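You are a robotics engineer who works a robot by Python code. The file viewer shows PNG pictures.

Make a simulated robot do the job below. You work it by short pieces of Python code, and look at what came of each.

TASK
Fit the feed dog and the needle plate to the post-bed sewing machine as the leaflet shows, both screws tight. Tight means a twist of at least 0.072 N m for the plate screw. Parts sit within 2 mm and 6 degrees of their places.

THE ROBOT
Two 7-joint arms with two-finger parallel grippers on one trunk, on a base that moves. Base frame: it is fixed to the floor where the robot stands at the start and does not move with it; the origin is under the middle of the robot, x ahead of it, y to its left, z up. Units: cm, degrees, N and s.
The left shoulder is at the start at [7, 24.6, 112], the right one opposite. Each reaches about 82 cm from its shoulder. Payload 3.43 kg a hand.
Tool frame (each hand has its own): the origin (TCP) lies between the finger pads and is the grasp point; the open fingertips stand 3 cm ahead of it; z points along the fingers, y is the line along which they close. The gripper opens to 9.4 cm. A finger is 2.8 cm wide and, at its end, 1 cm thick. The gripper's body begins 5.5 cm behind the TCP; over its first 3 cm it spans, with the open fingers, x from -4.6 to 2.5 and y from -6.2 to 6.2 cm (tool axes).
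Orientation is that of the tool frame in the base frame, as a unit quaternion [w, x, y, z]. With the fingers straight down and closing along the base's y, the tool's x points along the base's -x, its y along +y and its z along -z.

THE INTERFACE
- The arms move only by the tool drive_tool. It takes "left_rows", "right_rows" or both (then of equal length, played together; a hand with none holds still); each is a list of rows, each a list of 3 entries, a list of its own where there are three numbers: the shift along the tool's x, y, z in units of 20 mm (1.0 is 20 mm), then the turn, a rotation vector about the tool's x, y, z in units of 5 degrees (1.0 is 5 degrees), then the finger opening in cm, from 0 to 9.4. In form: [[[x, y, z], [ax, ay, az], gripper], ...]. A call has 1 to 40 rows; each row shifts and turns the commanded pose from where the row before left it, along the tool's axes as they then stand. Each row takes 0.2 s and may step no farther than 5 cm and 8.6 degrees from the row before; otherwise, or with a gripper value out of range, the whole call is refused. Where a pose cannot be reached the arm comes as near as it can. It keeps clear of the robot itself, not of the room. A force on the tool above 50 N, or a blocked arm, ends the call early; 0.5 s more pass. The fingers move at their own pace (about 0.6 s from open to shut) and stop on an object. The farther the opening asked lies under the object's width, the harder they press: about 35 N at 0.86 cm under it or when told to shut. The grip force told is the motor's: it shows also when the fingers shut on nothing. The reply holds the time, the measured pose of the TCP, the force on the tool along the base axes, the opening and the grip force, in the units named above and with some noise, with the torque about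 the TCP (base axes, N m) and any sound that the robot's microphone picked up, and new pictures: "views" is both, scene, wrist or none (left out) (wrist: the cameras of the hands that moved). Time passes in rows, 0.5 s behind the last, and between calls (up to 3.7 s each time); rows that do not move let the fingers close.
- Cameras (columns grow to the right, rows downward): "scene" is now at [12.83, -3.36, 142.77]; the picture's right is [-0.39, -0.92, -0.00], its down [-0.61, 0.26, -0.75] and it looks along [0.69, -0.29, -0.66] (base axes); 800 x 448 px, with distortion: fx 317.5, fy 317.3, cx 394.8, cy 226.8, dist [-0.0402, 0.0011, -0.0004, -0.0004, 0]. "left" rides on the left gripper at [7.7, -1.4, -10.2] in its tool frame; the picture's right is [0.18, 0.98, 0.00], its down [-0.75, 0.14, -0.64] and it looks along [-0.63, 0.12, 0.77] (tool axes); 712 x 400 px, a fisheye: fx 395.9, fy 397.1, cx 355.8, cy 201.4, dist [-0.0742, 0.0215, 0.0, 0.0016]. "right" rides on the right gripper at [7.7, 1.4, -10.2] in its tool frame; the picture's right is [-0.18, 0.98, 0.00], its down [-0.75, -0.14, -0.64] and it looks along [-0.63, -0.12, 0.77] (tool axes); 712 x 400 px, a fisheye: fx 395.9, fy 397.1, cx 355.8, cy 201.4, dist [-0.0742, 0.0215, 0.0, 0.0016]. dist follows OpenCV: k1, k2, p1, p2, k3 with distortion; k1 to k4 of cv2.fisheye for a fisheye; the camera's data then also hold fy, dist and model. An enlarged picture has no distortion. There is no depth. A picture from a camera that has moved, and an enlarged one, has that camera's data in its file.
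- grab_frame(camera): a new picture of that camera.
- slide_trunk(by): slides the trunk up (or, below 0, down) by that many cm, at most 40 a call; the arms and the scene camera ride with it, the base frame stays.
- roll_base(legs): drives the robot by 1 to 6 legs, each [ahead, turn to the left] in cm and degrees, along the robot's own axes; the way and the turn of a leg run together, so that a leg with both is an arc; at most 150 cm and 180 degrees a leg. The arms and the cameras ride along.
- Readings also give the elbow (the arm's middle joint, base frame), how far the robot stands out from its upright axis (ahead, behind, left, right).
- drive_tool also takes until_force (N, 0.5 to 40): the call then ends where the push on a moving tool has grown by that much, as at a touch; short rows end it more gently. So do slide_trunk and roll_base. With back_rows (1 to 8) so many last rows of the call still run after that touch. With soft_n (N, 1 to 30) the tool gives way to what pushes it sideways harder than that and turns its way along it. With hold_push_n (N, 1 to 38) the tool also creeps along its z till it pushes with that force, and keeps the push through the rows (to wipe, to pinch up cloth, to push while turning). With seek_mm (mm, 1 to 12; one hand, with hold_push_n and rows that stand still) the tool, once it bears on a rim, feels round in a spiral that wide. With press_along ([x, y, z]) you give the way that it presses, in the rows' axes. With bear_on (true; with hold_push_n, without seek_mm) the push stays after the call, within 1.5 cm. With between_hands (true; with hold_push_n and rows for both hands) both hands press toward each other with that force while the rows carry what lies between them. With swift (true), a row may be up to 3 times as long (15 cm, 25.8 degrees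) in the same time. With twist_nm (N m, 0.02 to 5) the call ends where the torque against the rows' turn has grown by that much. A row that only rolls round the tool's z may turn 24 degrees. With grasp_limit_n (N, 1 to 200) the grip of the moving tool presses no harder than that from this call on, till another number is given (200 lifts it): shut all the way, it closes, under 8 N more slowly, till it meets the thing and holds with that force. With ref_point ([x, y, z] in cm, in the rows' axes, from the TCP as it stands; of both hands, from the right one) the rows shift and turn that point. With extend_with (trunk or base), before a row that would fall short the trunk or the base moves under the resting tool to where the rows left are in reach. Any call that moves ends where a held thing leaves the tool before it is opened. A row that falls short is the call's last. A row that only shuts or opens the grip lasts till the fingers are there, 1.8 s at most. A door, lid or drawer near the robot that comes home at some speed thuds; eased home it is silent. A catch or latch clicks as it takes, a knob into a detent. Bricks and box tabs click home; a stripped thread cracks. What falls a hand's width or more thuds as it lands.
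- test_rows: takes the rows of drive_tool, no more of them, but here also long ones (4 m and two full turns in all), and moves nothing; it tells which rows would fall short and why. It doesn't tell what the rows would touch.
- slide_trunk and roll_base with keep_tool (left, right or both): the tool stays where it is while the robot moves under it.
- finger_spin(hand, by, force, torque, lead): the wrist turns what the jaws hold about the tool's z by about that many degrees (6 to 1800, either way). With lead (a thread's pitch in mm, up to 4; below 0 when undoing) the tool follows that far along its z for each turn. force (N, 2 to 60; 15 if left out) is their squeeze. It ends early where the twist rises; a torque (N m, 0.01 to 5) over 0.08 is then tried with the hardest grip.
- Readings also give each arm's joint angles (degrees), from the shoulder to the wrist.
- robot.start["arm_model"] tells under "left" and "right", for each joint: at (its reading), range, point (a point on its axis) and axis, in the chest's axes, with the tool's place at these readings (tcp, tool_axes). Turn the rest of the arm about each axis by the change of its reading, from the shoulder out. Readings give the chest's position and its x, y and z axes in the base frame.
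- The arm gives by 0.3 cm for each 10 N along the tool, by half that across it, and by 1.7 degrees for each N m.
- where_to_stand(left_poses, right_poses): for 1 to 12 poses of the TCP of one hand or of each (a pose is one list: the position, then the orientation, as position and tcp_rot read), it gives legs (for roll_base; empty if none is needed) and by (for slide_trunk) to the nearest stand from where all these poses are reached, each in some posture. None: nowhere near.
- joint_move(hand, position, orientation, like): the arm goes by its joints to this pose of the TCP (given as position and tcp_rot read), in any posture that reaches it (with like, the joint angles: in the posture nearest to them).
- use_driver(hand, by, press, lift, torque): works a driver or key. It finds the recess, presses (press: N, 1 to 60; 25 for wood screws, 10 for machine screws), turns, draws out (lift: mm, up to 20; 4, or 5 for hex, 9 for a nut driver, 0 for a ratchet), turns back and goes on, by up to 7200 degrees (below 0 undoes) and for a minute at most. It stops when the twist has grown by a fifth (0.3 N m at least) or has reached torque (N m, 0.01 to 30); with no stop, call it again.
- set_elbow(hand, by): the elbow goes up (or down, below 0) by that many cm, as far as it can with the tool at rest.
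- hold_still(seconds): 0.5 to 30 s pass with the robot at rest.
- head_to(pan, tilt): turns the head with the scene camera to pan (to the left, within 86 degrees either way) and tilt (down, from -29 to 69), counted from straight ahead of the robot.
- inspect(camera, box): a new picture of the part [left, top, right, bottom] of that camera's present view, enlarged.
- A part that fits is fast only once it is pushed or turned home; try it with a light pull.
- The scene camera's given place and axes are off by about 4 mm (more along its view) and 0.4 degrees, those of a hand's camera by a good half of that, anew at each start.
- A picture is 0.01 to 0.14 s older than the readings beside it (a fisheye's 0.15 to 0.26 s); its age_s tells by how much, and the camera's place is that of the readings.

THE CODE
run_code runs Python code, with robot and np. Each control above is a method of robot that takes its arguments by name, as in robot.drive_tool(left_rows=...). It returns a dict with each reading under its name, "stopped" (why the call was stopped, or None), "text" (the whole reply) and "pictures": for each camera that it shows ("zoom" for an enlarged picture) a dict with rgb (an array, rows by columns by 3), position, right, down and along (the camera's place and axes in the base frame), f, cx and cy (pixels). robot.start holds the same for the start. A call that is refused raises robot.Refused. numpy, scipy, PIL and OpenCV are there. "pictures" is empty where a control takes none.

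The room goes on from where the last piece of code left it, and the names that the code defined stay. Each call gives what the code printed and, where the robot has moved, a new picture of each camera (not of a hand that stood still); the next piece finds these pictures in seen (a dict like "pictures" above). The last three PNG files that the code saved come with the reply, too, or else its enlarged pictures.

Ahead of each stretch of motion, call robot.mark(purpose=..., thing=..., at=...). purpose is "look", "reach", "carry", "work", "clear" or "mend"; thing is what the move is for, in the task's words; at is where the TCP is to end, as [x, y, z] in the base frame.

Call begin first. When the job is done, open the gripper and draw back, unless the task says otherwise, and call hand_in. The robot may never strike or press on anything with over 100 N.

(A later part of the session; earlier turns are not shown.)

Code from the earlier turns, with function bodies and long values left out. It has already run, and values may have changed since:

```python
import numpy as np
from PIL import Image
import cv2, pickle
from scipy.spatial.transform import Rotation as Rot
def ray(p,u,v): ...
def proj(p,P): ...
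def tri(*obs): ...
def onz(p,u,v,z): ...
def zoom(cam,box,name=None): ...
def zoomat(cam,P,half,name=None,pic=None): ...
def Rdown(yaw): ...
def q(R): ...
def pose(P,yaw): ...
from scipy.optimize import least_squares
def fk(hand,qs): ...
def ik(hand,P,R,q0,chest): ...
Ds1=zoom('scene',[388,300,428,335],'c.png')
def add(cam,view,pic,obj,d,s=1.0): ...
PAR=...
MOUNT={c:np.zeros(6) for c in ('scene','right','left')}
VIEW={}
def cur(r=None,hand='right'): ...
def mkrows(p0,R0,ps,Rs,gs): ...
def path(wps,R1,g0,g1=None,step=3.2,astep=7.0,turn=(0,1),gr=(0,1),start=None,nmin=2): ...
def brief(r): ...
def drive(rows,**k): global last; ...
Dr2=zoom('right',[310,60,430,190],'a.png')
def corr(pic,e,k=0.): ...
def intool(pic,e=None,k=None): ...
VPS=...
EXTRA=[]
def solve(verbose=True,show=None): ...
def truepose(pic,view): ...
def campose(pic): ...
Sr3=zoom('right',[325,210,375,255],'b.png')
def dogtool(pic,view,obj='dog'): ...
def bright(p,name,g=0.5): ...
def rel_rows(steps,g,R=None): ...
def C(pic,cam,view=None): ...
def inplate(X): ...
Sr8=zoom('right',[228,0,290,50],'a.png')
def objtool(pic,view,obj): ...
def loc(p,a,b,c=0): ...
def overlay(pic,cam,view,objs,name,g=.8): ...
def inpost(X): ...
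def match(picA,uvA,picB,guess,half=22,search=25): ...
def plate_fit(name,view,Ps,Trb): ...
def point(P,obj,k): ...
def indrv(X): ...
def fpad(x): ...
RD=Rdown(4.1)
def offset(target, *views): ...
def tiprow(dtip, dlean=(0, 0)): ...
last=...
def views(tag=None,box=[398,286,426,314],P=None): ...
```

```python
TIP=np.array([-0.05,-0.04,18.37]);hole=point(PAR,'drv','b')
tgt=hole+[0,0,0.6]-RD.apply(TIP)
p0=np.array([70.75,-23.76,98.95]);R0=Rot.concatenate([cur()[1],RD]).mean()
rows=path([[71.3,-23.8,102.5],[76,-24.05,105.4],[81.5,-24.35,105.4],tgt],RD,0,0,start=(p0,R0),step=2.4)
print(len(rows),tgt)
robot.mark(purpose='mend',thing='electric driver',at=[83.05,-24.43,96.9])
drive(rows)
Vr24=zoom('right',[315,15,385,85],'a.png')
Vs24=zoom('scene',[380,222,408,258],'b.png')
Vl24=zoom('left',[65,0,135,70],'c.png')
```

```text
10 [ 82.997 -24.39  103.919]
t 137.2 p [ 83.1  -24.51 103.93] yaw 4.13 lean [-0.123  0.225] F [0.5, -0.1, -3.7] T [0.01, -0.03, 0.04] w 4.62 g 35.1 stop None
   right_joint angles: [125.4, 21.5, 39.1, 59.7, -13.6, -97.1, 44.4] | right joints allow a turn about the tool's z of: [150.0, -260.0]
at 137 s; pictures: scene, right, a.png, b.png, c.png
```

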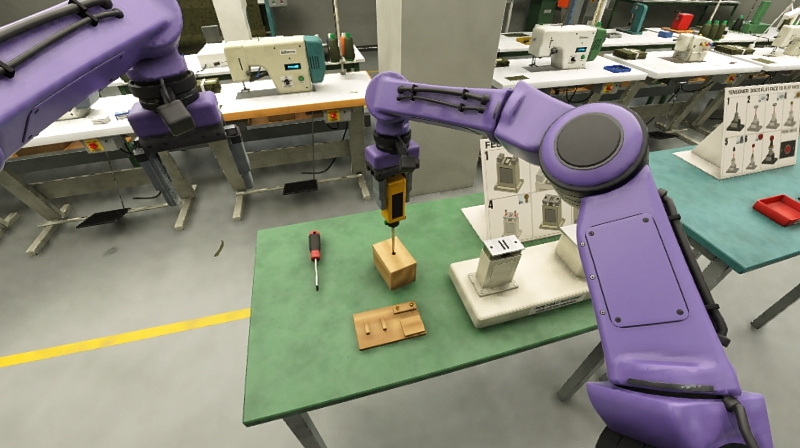

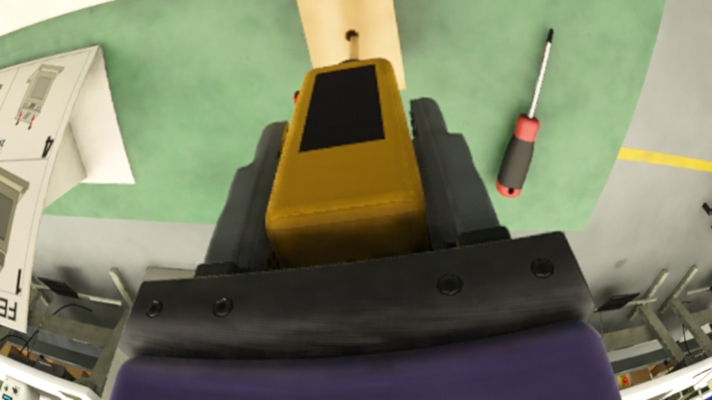

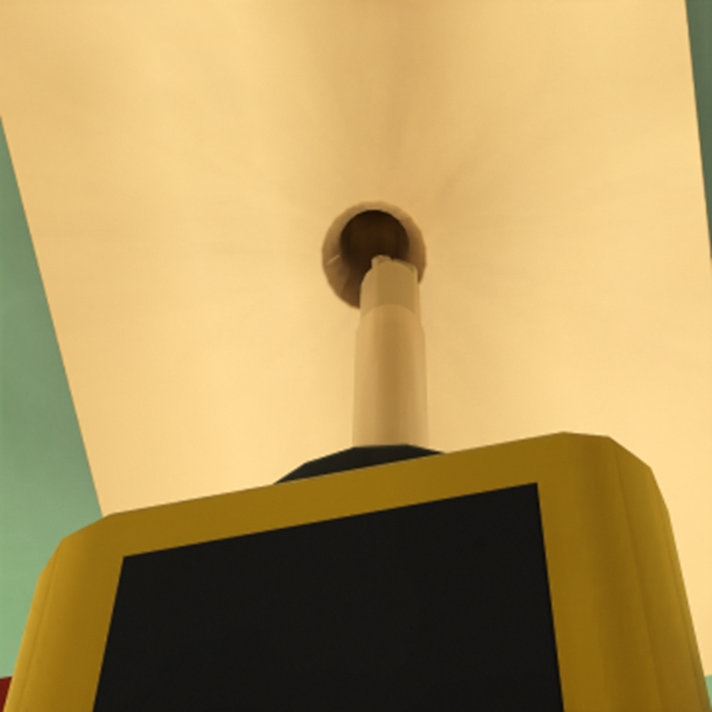

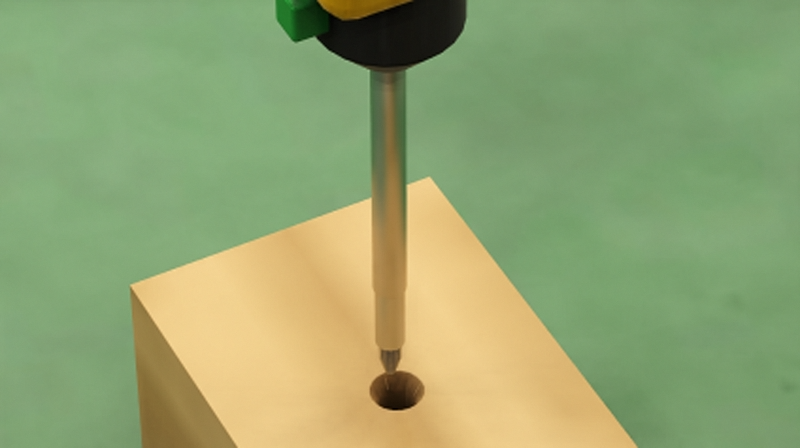

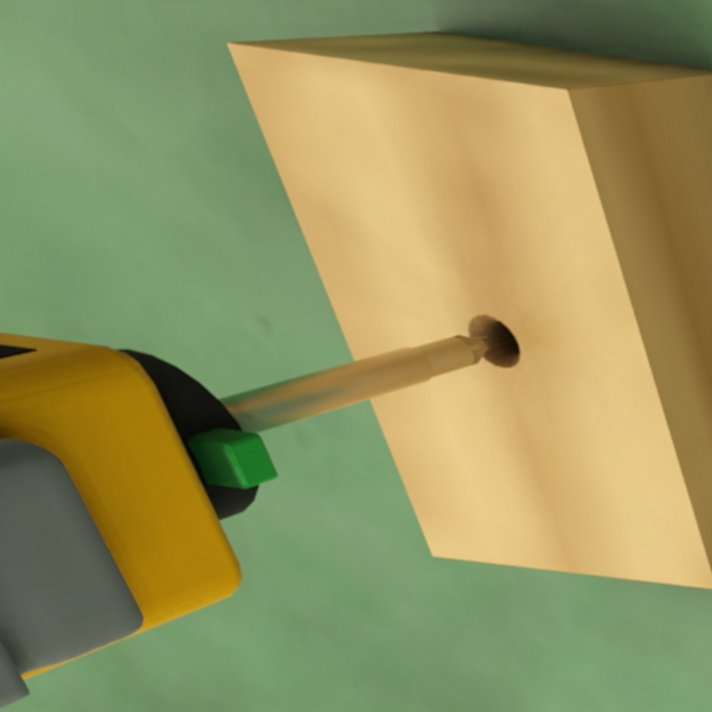

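```python
o=offset(hole,(Vr24,'right',(374,255),(388,266)),(Vs24,'scene',(397,390),(390,374)),(Vl24,'left',(494,341),(486,346)))
rows=rel_rows([[-o[0]*.7,-o[1]*.9,-0.2],[0,0,-.5],[0,0,-1],[0,0,-1.4],[0,0,-1.4],[0,0,-1.2],[0,0,-.7],[0,0,-.25],[0,0,-.15],[0,0,-.15],[0,0,-.12],[0,0,-.12]],0)
drive(rows,until_force=5)
Vs25=zoom('scene',[365,192,425,292],'b.png')
```

```text
right target predicted [385.385 241.904] seen (374, 255)
scene target predicted [392.7   391.953] seen (397, 390)
left target predicted [487.266 333.055] seen (494, 341)
offset [-0.022  0.152  0.545] res [ 0.21   0.361  0.328  0.103  0.07  -0.618]
t 141.1 p [ 83.07 -24.56  97.01] yaw 4.13 lean [-0.237  0.221] F [-0.8, 0.3, -0.9] T [0.04, 0.06, 0.01] w 4.62 g 35.4 stop None
   right_joint angles: [120.5, 22.7, 37.9, 63.6, -20.0, -86.8, 41.6] | right joints allow a turn about the tool's z of: [160.0, -240.0]
at 141 s; pictures: scene, right, b.png
```

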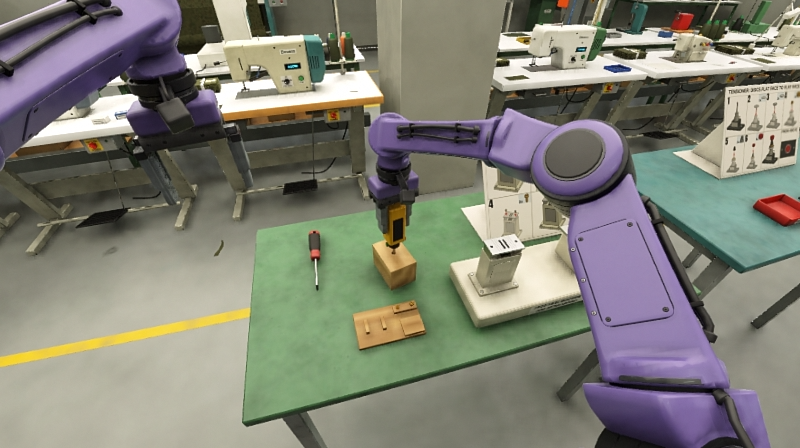

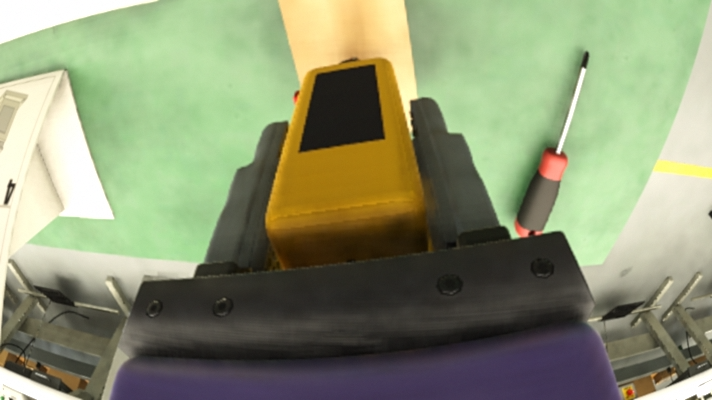

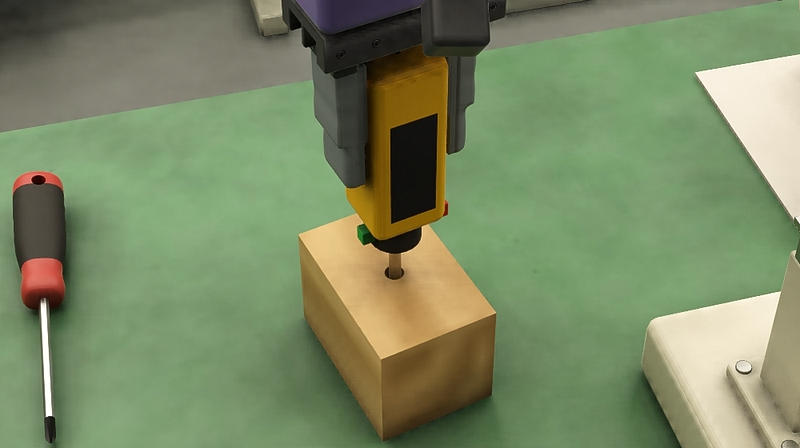

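```python
print(tri((C(Sr8,'right',8),610,430),(C(Ds1,'scene',1),221,167)))
print(tri((C(Sr8,'right',8),270,505),(C(Ds1,'scene',1),198,87)))
print(tri((C(Sr3,'right',3),193,240),(C(Ds1,'scene',1),504,99)))
print(tri((C(Sr3,'right',3),198,178),(C(Ds1,'scene',1),502,120)))
c=C(Sr3,'right',3);sp=point(PAR,'scr','r');im=Sr3['rgb'].copy()
for dz,rr in ((0,.29),(-.12,.44),(-.45,.44),(-.85,.21)):
    a=np.linspace(0,2*np.pi,40);uv=proj(c,sp+np.c_[rr*np.cos(a),rr*np.sin(a),0*a+dz])
    cv2.polylines(im,[np.int32(uv*16)],True,(0,255,255),1,cv2.LINE_AA,4)
Image.fromarray(im).crop((250,250,460,460)).resize((840,840),Image.LANCZOS).save('a.png')
```

```text
(array([ 70.589, -19.224,  79.271]), [0.01, 0.01])
(array([ 72.296, -19.5  ,  79.33 ]), [0.011, 0.011])
(array([ 69.793, -24.558,  79.306]), [0.02, 0.02])
(array([ 69.78 , -24.547,  78.663]), [0.014, 0.014])
at 141 s; pictures: a.png
```

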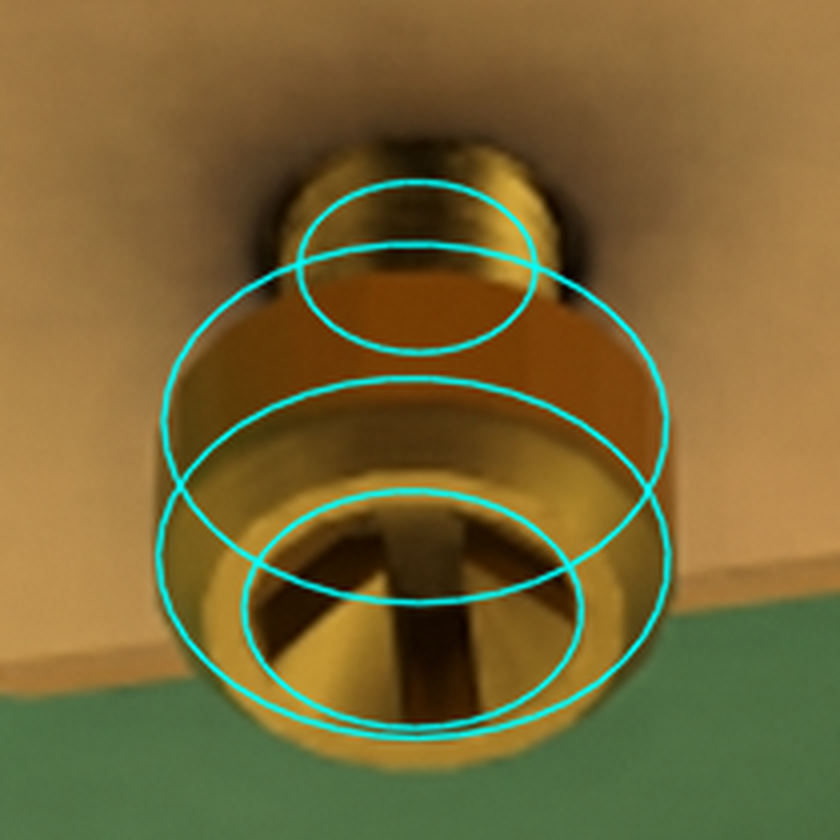

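```python
robot.mark(purpose='clear',thing='electric driver',at=[83.0,-24.5,104.5])
p0=np.array([83.06,-24.55,96.95]);R0=cur()[1]
rows1=rel_rows([[0,0,0],[0,0,0.1],[0,0,1.2],[0,0,2.4],[0,0,2.6]],[5.6,6.6,7,7,7])
p1=p0+[0,0,6.3];RS=Rdown(81.4)
tgt=np.array([sp[0],sp[1],82.55])
rows2=path([[82.2,-24.5,105],[77,-24.2,105],[72,-23.8,97.5],[70.9,-23.72,88],tgt],RS,7,2.3,start=(p1,R0),turn=(.08,.8),gr=(.25,.8),step=3.0,astep=8)
print(len(rows2),robot.test_rows(right_rows=rows1+rows2)['text'])
p,R=p1.copy(),R0
for rw in rows2:
    p=p+R.apply(np.array(rw[0])*2);R=R*Rot.from_rotvec(np.radians(np.array(rw[1])*5));y=R.apply([0,1,0]);print(p,round(np.degrees(np.arctan2(-y[0],y[1]))),round(rw[2],1))
```

```text
18 every row is in reach
[ 82.719 -24.53  104.358] 4 7.0
[ 82.078 -24.493 105.   ] 4 7.0
[ 80.77 -24.42 105.  ] 8 7.0
[ 78.848 -24.313 105.   ] 14 7.0
[ 77.017 -24.201 105.   ] 20 7.0
[ 75.574 -24.095 104.388] 27 6.6
[ 74.164 -23.982 102.713] 34 6.1
[ 72.957 -23.88  100.409] 42 5.5
[ 72.132 -23.81   98.052] 49 4.9
[ 71.707 -23.778  95.991] 57 4.3
[ 71.375 -23.754  93.863] 64 3.7
[ 71.129 -23.737  91.735] 71 3.1
[ 70.97  -23.725  89.7  ] 78 2.5
[ 70.896 -23.72   87.835] 81 2.3
[ 70.861 -23.717  86.164] 81 2.3
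[ 70.838 -23.715  84.701] 81 2.3
[ 70.826 -23.714  83.485] 81 2.3
[ 70.823 -23.714  82.55 ] 81 2.3
at 141 s; pictures: scene
```

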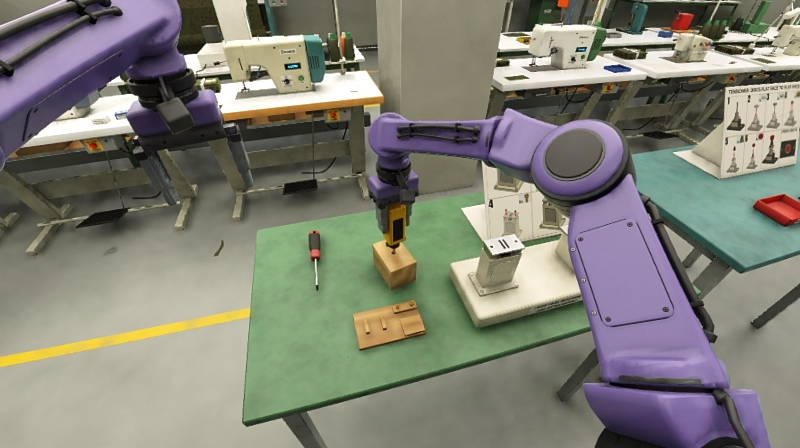

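```python
drive(rows1[:2])
robot.mark(purpose='reach',thing='plate screw',at=tgt.tolist())
drive(rows1[2:]+rows2)
Sr26=zoom('right',[300,85,410,195],'a.png')
Ss26=zoom('scene',[398,286,426,314],'b.png')
Vs26=zoom('scene',[365,192,425,292],'c.png')
```

```text
t 142.2 p [ 83.01 -24.47  96.65] yaw 4.13 lean [-0.237  0.221] F [0.1, -0.5, 0.4] T [-0.03, -0.01, -0.03] w 6.62 g 0.1 stop None
   right_joint angles: [120.4, 22.5, 37.9, 63.4, -19.8, -86.9, 41.6] | right joints allow a turn about the tool's z of: [160.0, -240.0]
t 147.0 p [ 70.93 -23.8   82.29] yaw 81.24 lean [ 0.149 -0.174] F [-0.2, -0.7, -0.3] T [0.02, 0.01, -0.01] w 2.33 g 0.0 stop None
   right_joint angles: [110.4, 43.7, 46.7, 99.5, -59.5, -70.4, -14.6] | right joints allow a turn about the tool's z of: [260.0, -160.0]
at 147 s; pictures: scene, right, a.png, b.png, c.png
```

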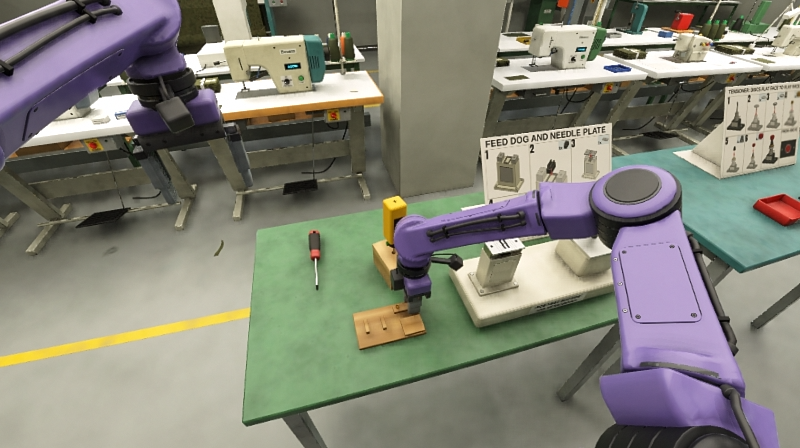

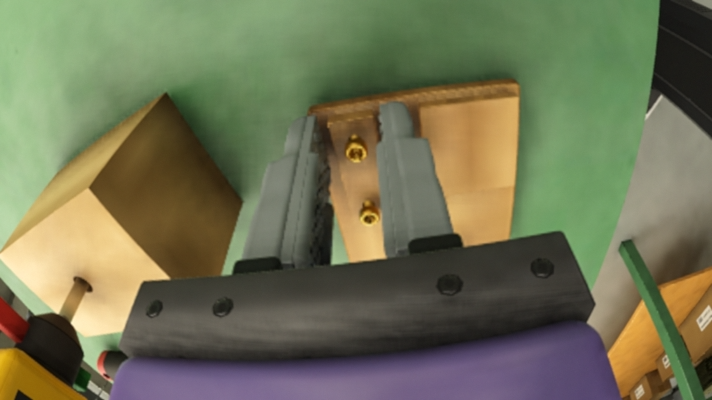

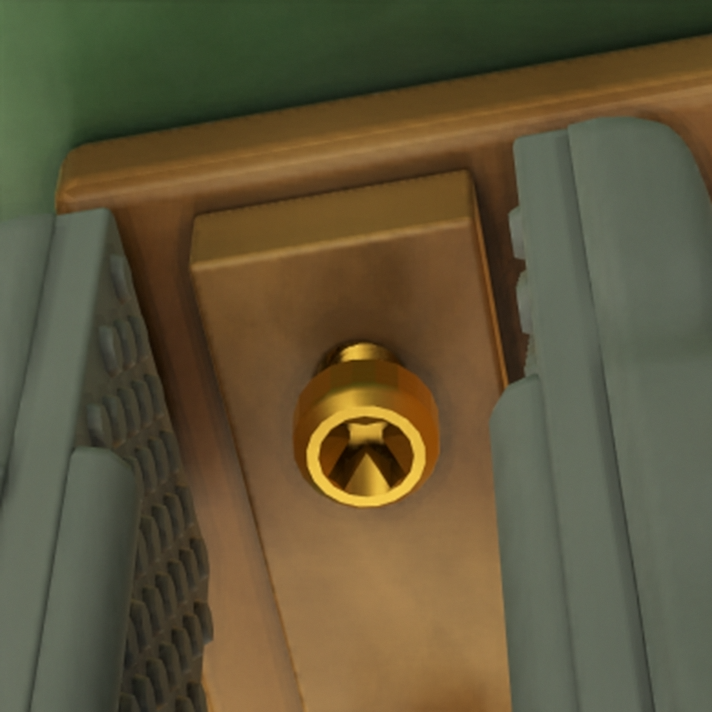

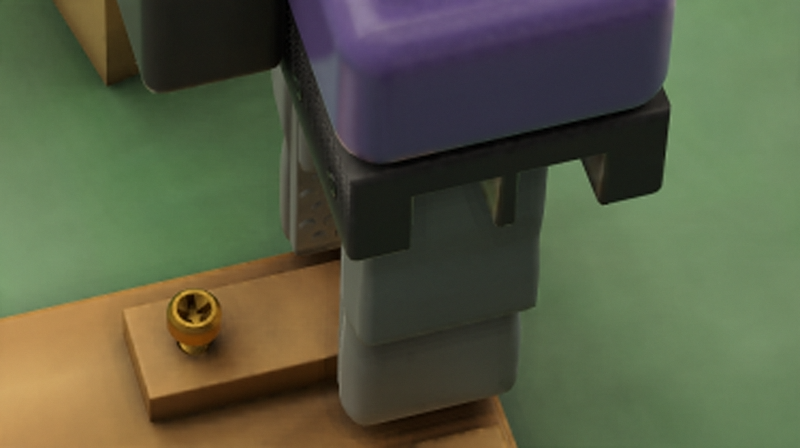

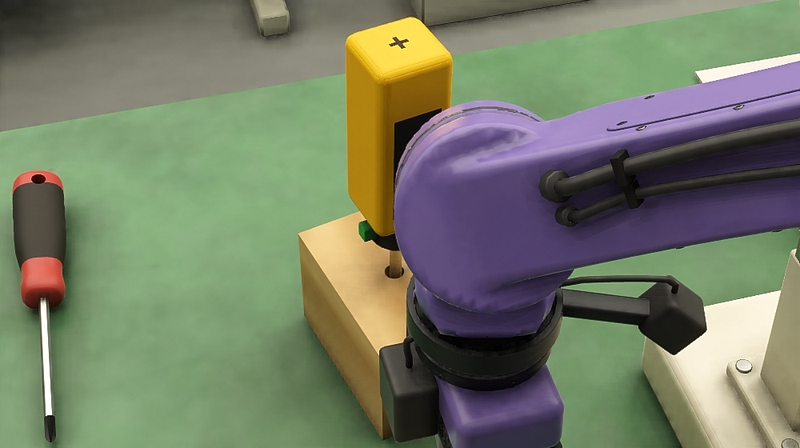

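```python
Sr26b=zoom('right',[335,130,405,240],'a.png')
```

```text
at 147 s; pictures: a.png
```

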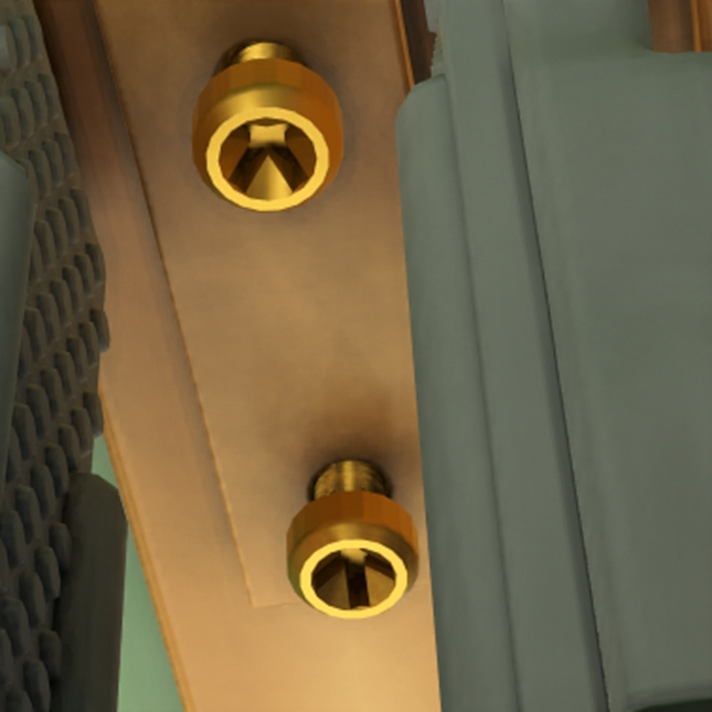

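```python
_point2=point
def point(P,obj,k):
    if obj=='blk':
        p=P['blk'];sg={'n':-1,'f':1,'L':1,'R':-1}
        return loc(p,sg[k[0]]*p['w'],sg[k[1]]*p['l'],0 if k[2]=='t' else -p['h'])
    return _point2(P,obj,k)
PAR['blk']=dict(x=71.05,y=-22,z=79.3,yaw=-8.5,w=.87,l=2.7,h=.64)
add('right',8,Sr8,'blk',dict(nLt=(610,430),fLt=(270,505),nLb=(631,390)),2.5)
add('scene',1,Ds1,'blk',dict(nLt=(221,167),fLt=(198,87),nRt=(504,99),nRb=(502,120),nLb=(222,186)),1.5)
add('right',3,Sr3,'blk',dict(nRt=(193,240),nRb=(198,178)),2.5)
add('right',2,Dr2,'blk',dict(nRt=(146,531),nRb=(148,499)),1.5)
add('right',26,Sr26,'blk',dict(fRt=(191,268),nRt=(473,222),fRb=(196,214),nRb=(468,169)),2)
add('right',26,Sr26b,'blk',dict(fLt=(253,607)),2)
add('right',26,Sr26b,'scr',dict(l=(354,579)),1.5)
PAR['scrR']=dict(X=70.8,Y=-23.7,Z=80.19)
add('right',26,Sr26,'scrR',dict(p=(366,456)),1.5)
EXTRA.append(lambda P,M,V:[(P['scrR']['Z']-P['scr']['z'])/.01])
solve(show=['scr','blk','scrR','post'])
pt,Rt=truepose(Sr26,26);print(pt,Rt.inv().apply(point(PAR,'scrR','p')-pt),Rt.inv().apply(point(PAR,'scr','r')-pt))
ct=intool(Sr26);print(onz(ct,106,208,3.0),onz(ct,514,140,3.0),onz(ct,209,562,3.0))
```

```text
post x=67.132(0.03) y=-43.165(0.03) z=94.621(0.08) yaw=-8.562(0.08) d=2.905(0.01) pw=1.480(0.00) yo=3.798(0.01) yi=2.033(0.00) sx=1.835(0.00) sy=1.049(0.00) sz=1.272(0.01)
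scr xl=71.314(0.04) yl=-20.345(0.03) xr=70.816(0.04) yr=-23.712(0.03) z=80.205(0.09)
blk x=71.070(0.04) y=-22.023(0.03) z=79.295(0.09) yaw=-8.328(0.14) w=0.880(0.01) l=2.690(0.01) h=0.676(0.02)
scrR X=70.778(0.04) Y=-23.712(0.04) Z=80.205(0.09)
scene [-0.228  0.647  0.019  0.119  0.176  0.363]
right [ 0.058 -0.002 -0.644 -0.037  0.15  -0.247]
left [ 0.239 -0.001 -0.075  0.134 -0.058 -0.18 ]
rms 0.6953103921237751 cost 555.7998236479174 n 707
  bad right 0 plate fR [-2.738 -0.212]
  bad right 9 post Rno [-2.136  4.109]
{('right', 0): [-0.0, -0.01, -0.01, -0.0, -0.09, 0.02], ('right', 1): [0.19, 0.18, 0.25, 0.05, -0.03, 0.04], ('right', 2): [0.03, 0.1, -0.0, -0.03, -0.14, 0.13], ('right', 3): [-0.08, 0.02, -0.15, 0.07, 0.04, 0.09], ('right', 5): [-0.07, -0.15, -0.05, -0.02, 0.06, 0.01], ('right', 6): [0.06, -0.03, -0.05, -0.04, 0.07, 0.01], ('right', 7): [-0.01, -0.2, 0.04, 0.06, 0.02, 0.0], ('right', 8): [0.04, 0.11, -0.27, -0.07, 0.07, -0.02], ('right', 9): [0.06, 0.21, -0.02, -0.2, 0.04, -0.29], ('right', 10): [-0.05, 0.0, 0.0, 0.0, -0.02, -0.02], ('right', 11): [0.01, -0.04, -0.04, 0.04, 0.09, -0.01], ('right', 12): [0.04, -0.05, 0.09, 0.04, 0.03, 0.06], ('right', 13): [0.1, -0.19, 0.12, 0.12, 0.05, -0.02], ('right', 14): [-0.03, 0.07, -0.01, -0.02, -0.1, -0.07], ('right', 16): [0.17, -0.03, -0.02, 0.03, 0.13, 0.06], ('right', 26): [-0.01, -0.04, 0.03, -0.01, 0.02, -0.03]}
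[ 70.876 -23.769  82.259] [-0.049  0.112  2.054] [-0.054  0.074  2.055]
[ 1.39 -1.24  3.  ] [1.393 1.271 3.   ] [-1.308 -1.198  3.   ]
at 147 s; pictures: none, as the robot has not moved
```

```python
drive([[[-0.07/2,0.085/2,-0.26/2],[0,0,0],1.7]])
Sr27=zoom('right',[300,85,410,195],'a.png')
Sr27b=zoom('right',[335,130,405,240],'b.png')
```

```text
t 147.7 p [ 70.91 -23.77  82.3 ] yaw 81.24 lean [-0.012 -0.162] F [1.5, -0.8, 0.0] T [-0.05, -0.13, 0.03] w 1.81 g 2.4 stop None
   right_joint angles: [110.6, 43.6, 46.6, 99.7, -59.4, -70.4, -14.4] | right joints allow a turn about the tool's z of: [260.0, -160.0]
at 148 s; pictures: scene, right, a.png, b.png
```

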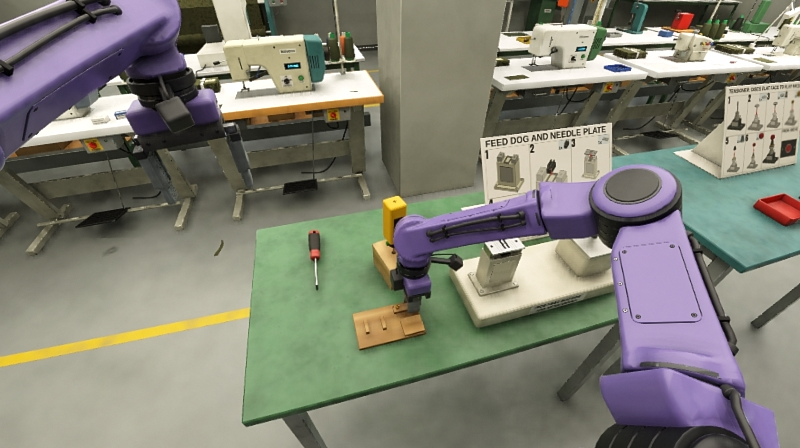

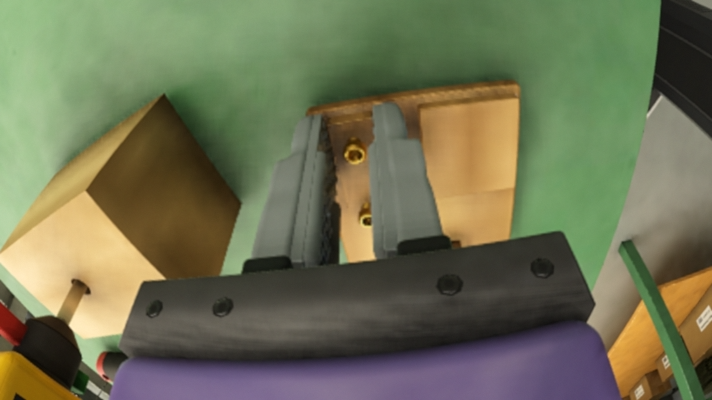

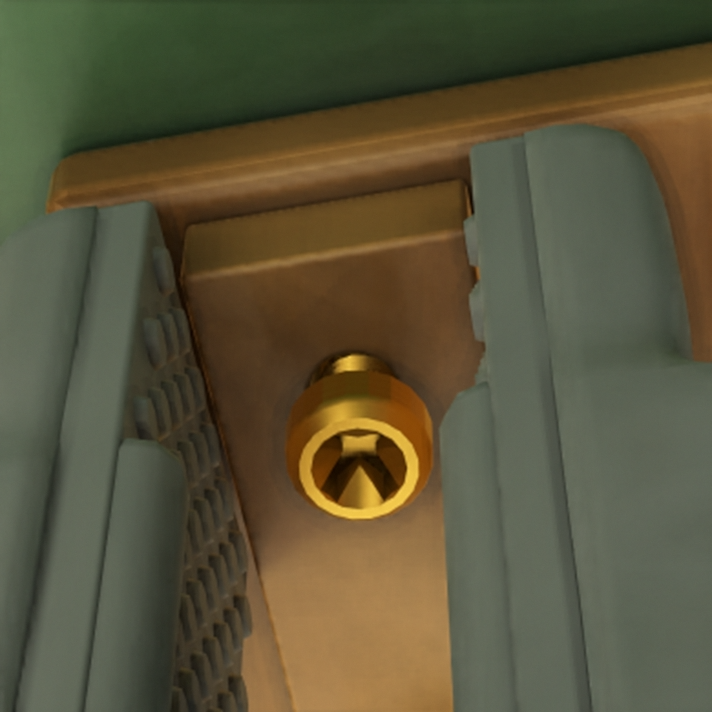

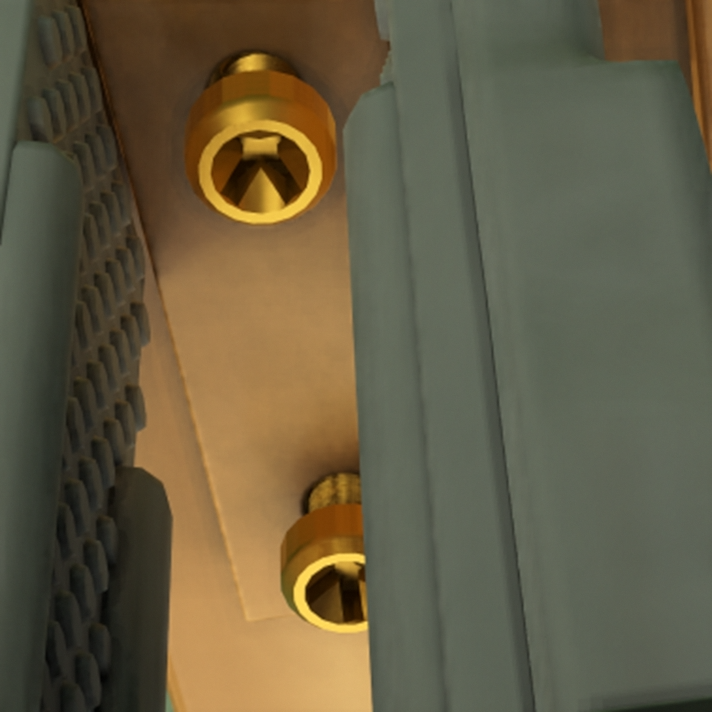

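```python
print(last['text'])
print(Ss26['position'],seen['scene']['position'],np.round(Ss26['along'],4),np.round(seen['scene']['along'],4))
print(fk('right',[110.4, 43.7, 46.7, 99.5, -59.5, -70.4, -14.6])[0],fk('right',last['right_joint angles'])[0])
print(campose(Sr26)[0],campose(Sr27)[0])
def viewfit(obs,cam='right'):
    # obs: (pic,X,uv,sigma); returns true TCP pose
    def f(e):
        r=[]
        for pic,X,uv,s in obs: r+=list((proj(corr(pic,MOUNT[cam]+e,PAR['foc'][cam]),X)[0]-uv)/s)
        return np.r_[r,e/VPS[cam]]
    s=least_squares(f,np.zeros(6));VIEW[('right','tmp')]=s.x;o=truepose(obs[0][0],'tmp');del VIEW[('right','tmp')]
    print('view err',s.x,'res',np.round(s.fun[:-6],1));return o
B=lambda k:point(PAR,'blk',k)
pt,Rt=viewfit([(Sr27,B('fRt'),(184,281),2),(Sr27,B('fRb'),(188,226),2),(Sr27,B('nRb'),(463,179),2),(Sr27b,B('fLt'),(246,620),2),(Sr27b,point(PAR,'scr','l'),(347,593),2),(Sr27,point(PAR,'scrR','p'),(359,468),2)])
print(pt,Rt.inv().apply(point(PAR,'scrR','p')-pt))
Ss27=zoom('scene',[398,286,426,314],'b.png')
```

```text
t: 147.7
left_position: [78.38, 6.17, 118.6]
left_tcp_rot: [-0.001, -0.001, 1.0, 0.0]
left_contact_force: [1.0, 0.6, -0.3]
left_ft_torque: [-0.06, -0.01, 0.02]
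left_width: 9.41
left_grip_force: 0.1
left_joint angles: [136.9, -6.4, 31.5, 41.9, 23.9, -119.7, 66.4]
left_elbow: [48.41, 20.03, 131.02]
right_position: [70.91, -23.77, 82.3]
right_tcp_rot: [-0.001, -0.651, 0.759, -0.001]
right_contact_force: [1.5, -0.8, 0.0]
right_ft_torque: [-0.05, -0.13, 0.03]
right_width: 1.81
right_grip_force: 2.4
right_joint angles: [110.6, 43.6, 46.6, 99.7, -59.4, -70.4, -14.4]
right_elbow: [48.71, -42.89, 117.43]
right joints allow a turn about the tool's z of: [260.0, -160.0]
trunk travel left (down, up): [-69.9, 14.1]
robot x, y, heading: [19.89, -0.1, -0.1]
stands out: [64.2, 27.2, 30.9, 51.2]
chest position: [20.08, -0.1, 111.53]
chest axes: [[1.0, 0.0, -0.0009], [0.0, 1.0, 0.0007], [0.0009, -0.0007, 1.0]]
head pan, tilt: [-23.2, 41.5]
[ 32.86  -3.36 142.43] [ 32.96  -3.44 142.41] [ 0.688 -0.294 -0.663] [ 0.688 -0.294 -0.664]
[ 50.796 -23.737 -29.379] [ 50.722 -23.63  -29.307]
[ 70.875 -23.761  82.307] [ 70.854 -23.744  82.309]
view err [ 0.007 -0.113  0.08   0.037  0.025 -0.017] res [-0.4 -1.1  0.7  0.4 -0.6  0.9  0.6  0.6 -0.1 -1.1 -0.1  0.1]
[ 70.828 -23.78   82.17 ] [-0.07   0.064  1.965]
at 148 s; pictures: b.png
```

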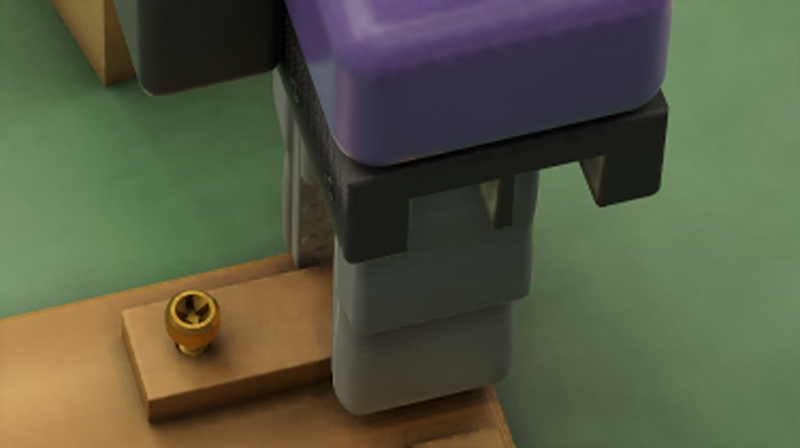

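```python
robot.mark(purpose='mend',thing='plate screw',at=[70.8,-23.7,82.5])
drive([[[0,0,0],[0,0,0],2.2],[[0,0,0],[0,0,0],2.2]])
print(last['chest position'],last['chest axes'])
Sr28=zoom('right',[300,85,410,195],'a.png')
Sr28b=zoom('right',[335,130,405,240],'b.png')
def blkfit(Sr,Srb):
    ob=[]
    for A,Bp,X,uv in ((Sr26,Sr,B('fRt'),(191,268)),(Sr26,Sr,B('nRb'),(468,169)),(Sr26b,Srb,B('fLt'),(253,607)),(Sr26b,Srb,point(PAR,'scr','l'),(354,579)),(Sr26,Sr,point(PAR,'scrR','p'),(366,456))):
        m,s=match(A,uv,Bp,uv,24,60);print(np.round(np.array(m)-uv,1),round(s,2))
        if s>.8: ob.append((Bp,X,m,2))
    pt,Rt=viewfit(ob);print('tcp',pt,'head in tool',Rt.inv().apply(point(PAR,'scrR','p')-pt));return pt,Rt
pt,Rt=blkfit(Sr28,Sr28b)
```

```text
t 148.5 p [ 70.8  -23.61  82.45] yaw 81.24 lean [-0.012 -0.162] F [1.4, 0.6, 0.1] T [0.01, 0.0, 0.0] w 2.18 g 0.0 stop None
   right_mean force: [0.1, -0.29, -1.81] | right_joint angles: [110.8, 43.7, 46.7, 99.8, -59.1, -70.7, -14.4] | right joints allow a turn about the tool's z of: [260.0, -160.0]
[20.03, -0.06, 111.54] [[1.0, 0.0001, -0.0005], [-0.0001, 1.0, 0.0003], [0.0005, -0.0003, 1.0]]
[-26.1 -29.7] 0.93
[-28.3 -26.6] 0.93
[-25.2 -28.2] 0.9
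[-27.  -29.8] 0.99
[-28.2 -30.3] 0.99
view err [-0.002 -0.031  0.002  0.004  0.027 -0.033] res [-0.4  0.2  0.2  0.   0.8  0.8 -0.3 -0.9 -0.2 -0.1]
tcp [ 70.735 -23.642  82.487] head in tool [ 0.055 -0.048  2.283]
at 149 s; pictures: scene, right, a.png, b.png
```

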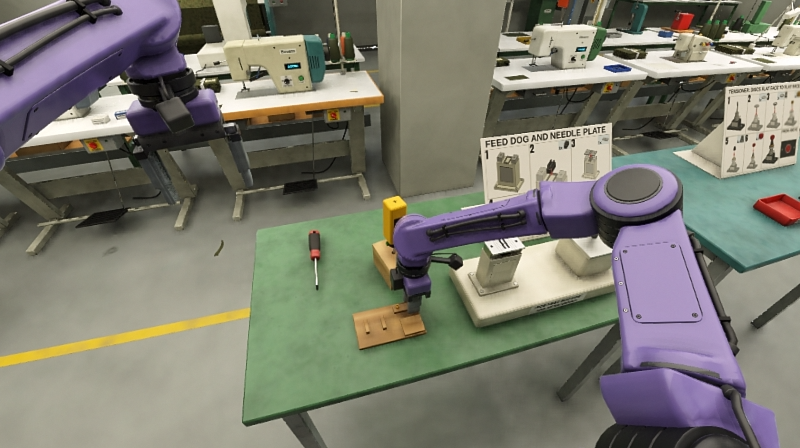

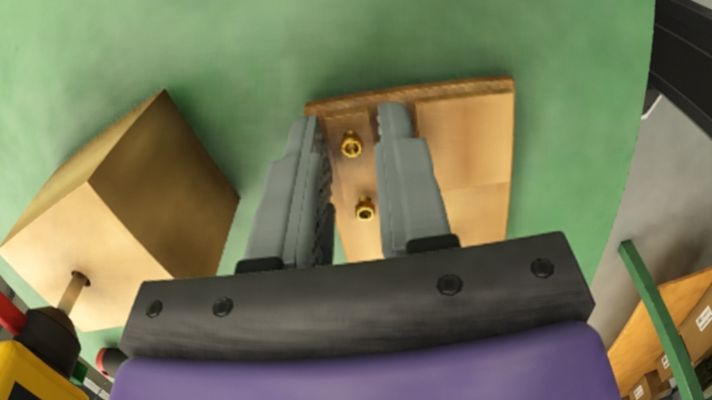

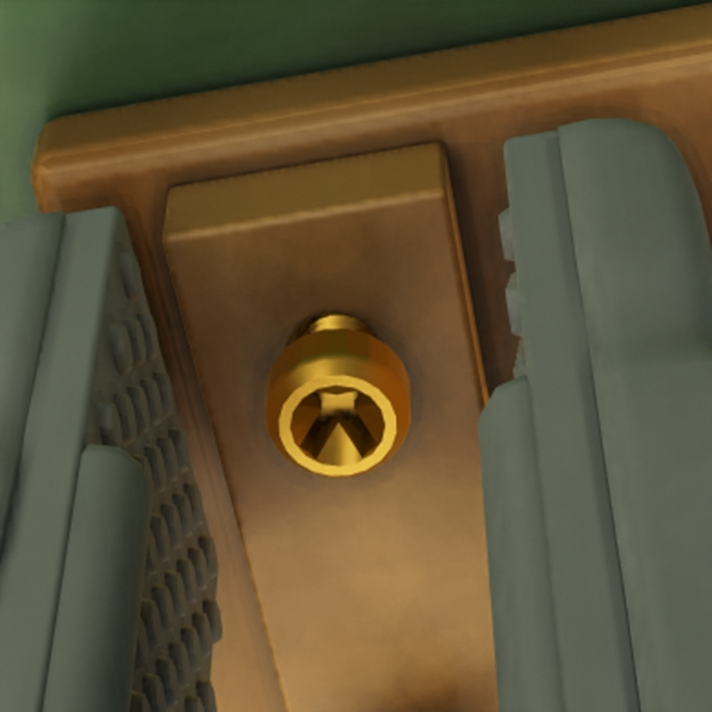

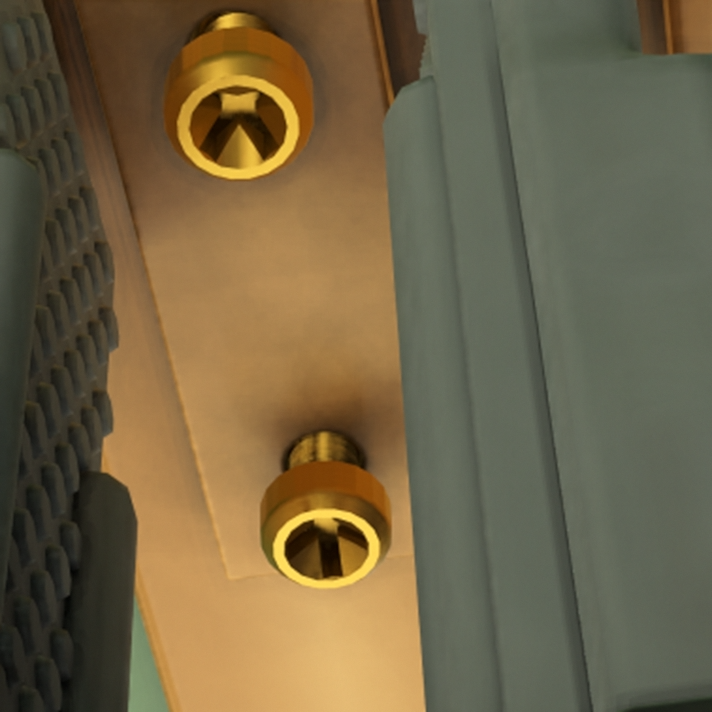

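```python
robot.mark(purpose='reach',thing='plate screw',at=[70.8,-23.65,82.5])
drive([[[0,-0.025,0],[0,0,0],2.0],[[0,0,0],[0,0,0],0.0],[[0,0,0],[0,0,0],0.0]],grasp_limit_n=15)
Sr29=zoom('right',[300,85,410,195]);bright(Sr29,'a.png',.7)
```

```text
t 150.3 p [ 70.83 -23.64  82.47] yaw 81.24 lean [-0.012 -0.162] F [0.1, -0.7, -0.9] T [0.02, -0.03, -0.03] w 0.82 g 14.6 stop None
   right_mean force: [0.03, -0.18, 0.31] | right_joint angles: [110.8, 43.6, 46.7, 99.6, -59.0, -70.7, -14.6] | right joints allow a turn about the tool's z of: [260.0, -160.0]
at 150 s; pictures: scene, right, a.png
```

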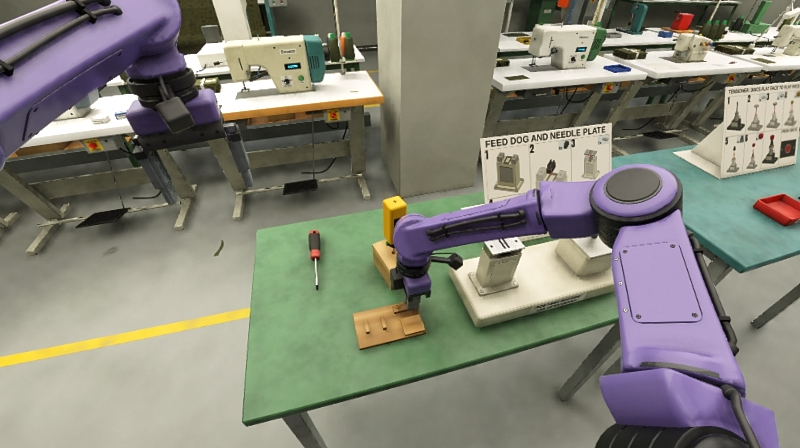

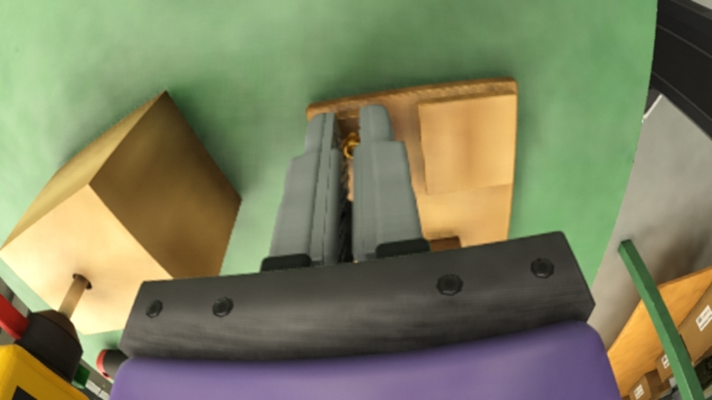

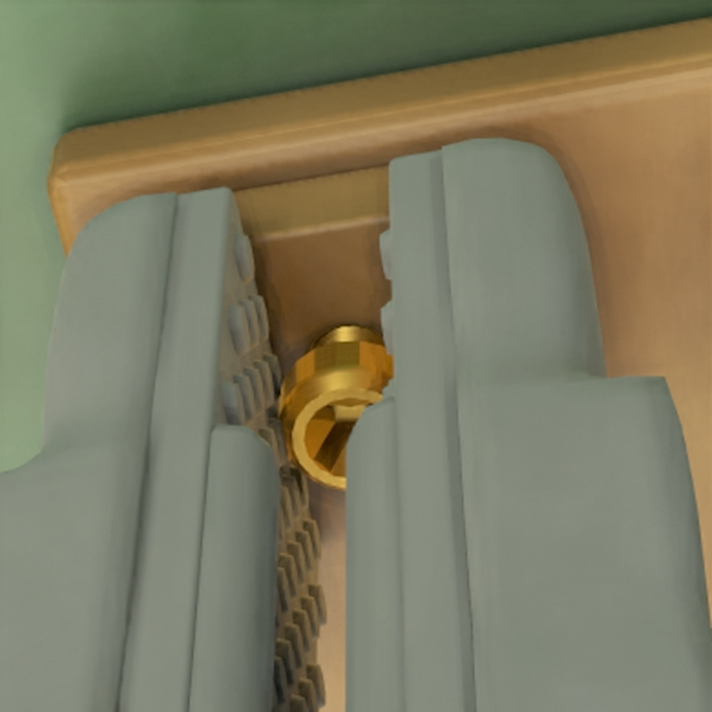

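```python
hR=(point(PAR,'plate6','hR')+point(PAR,'post','hR'))/2;hR[2]=PAR['plate6']['z']
hL=(point(PAR,'plate6','hL')+point(PAR,'post','hL'))/2;hL[2]=PAR['plate6']['z'];print(hR,hL)
p0=np.array([70.79,-23.65,82.48]);R0=cur()[1]
rows1=rel_rows([[0,0,.4],[0,0,.8],[0,0,1.2]],0)
tgt=hR+[0,0,4.7]
rows2=path([[70.7,-24.2,90],[69.7,-30,99.5],[67.3,-42.5,102.3],tgt],RS,0,0,start=(p0+[0,0,2.4],R0),step=3.0)
print(len(rows2),tgt,robot.test_rows(right_rows=rows1+rows2)['text'])
robot.mark(purpose='carry',thing='plate screw',at=[hR[0],hR[1],98.4])
drive(rows1+rows2)
Sr30=zoom('right',[300,85,410,195]);bright(Sr30,'a.png',.8)
Sr30b=zoom('right',[270,60,450,240],'b.png')
Ps30=zoom('scene',[486,232,524,260],'c.png')
```

```text
[ 66.702 -46.017  94.986] [ 67.566 -40.28   94.986]
16 [ 66.702 -46.017  99.686] every row is in reach
t 154.7 p [ 66.78 -46.02  99.7 ] yaw 81.40 lean [0.087 0.075] F [-0.6, -0.5, -0.4] T [0.02, -0.02, -0.01] w 0.82 g 14.6 stop None
   right_joint angles: [142.1, 77.3, 42.0, 97.7, -43.1, -112.1, -28.7] | right joints allow a turn about the tool's z of: [280.0, -140.0]
at 155 s; pictures: scene, right, a.png, b.png, c.png
```

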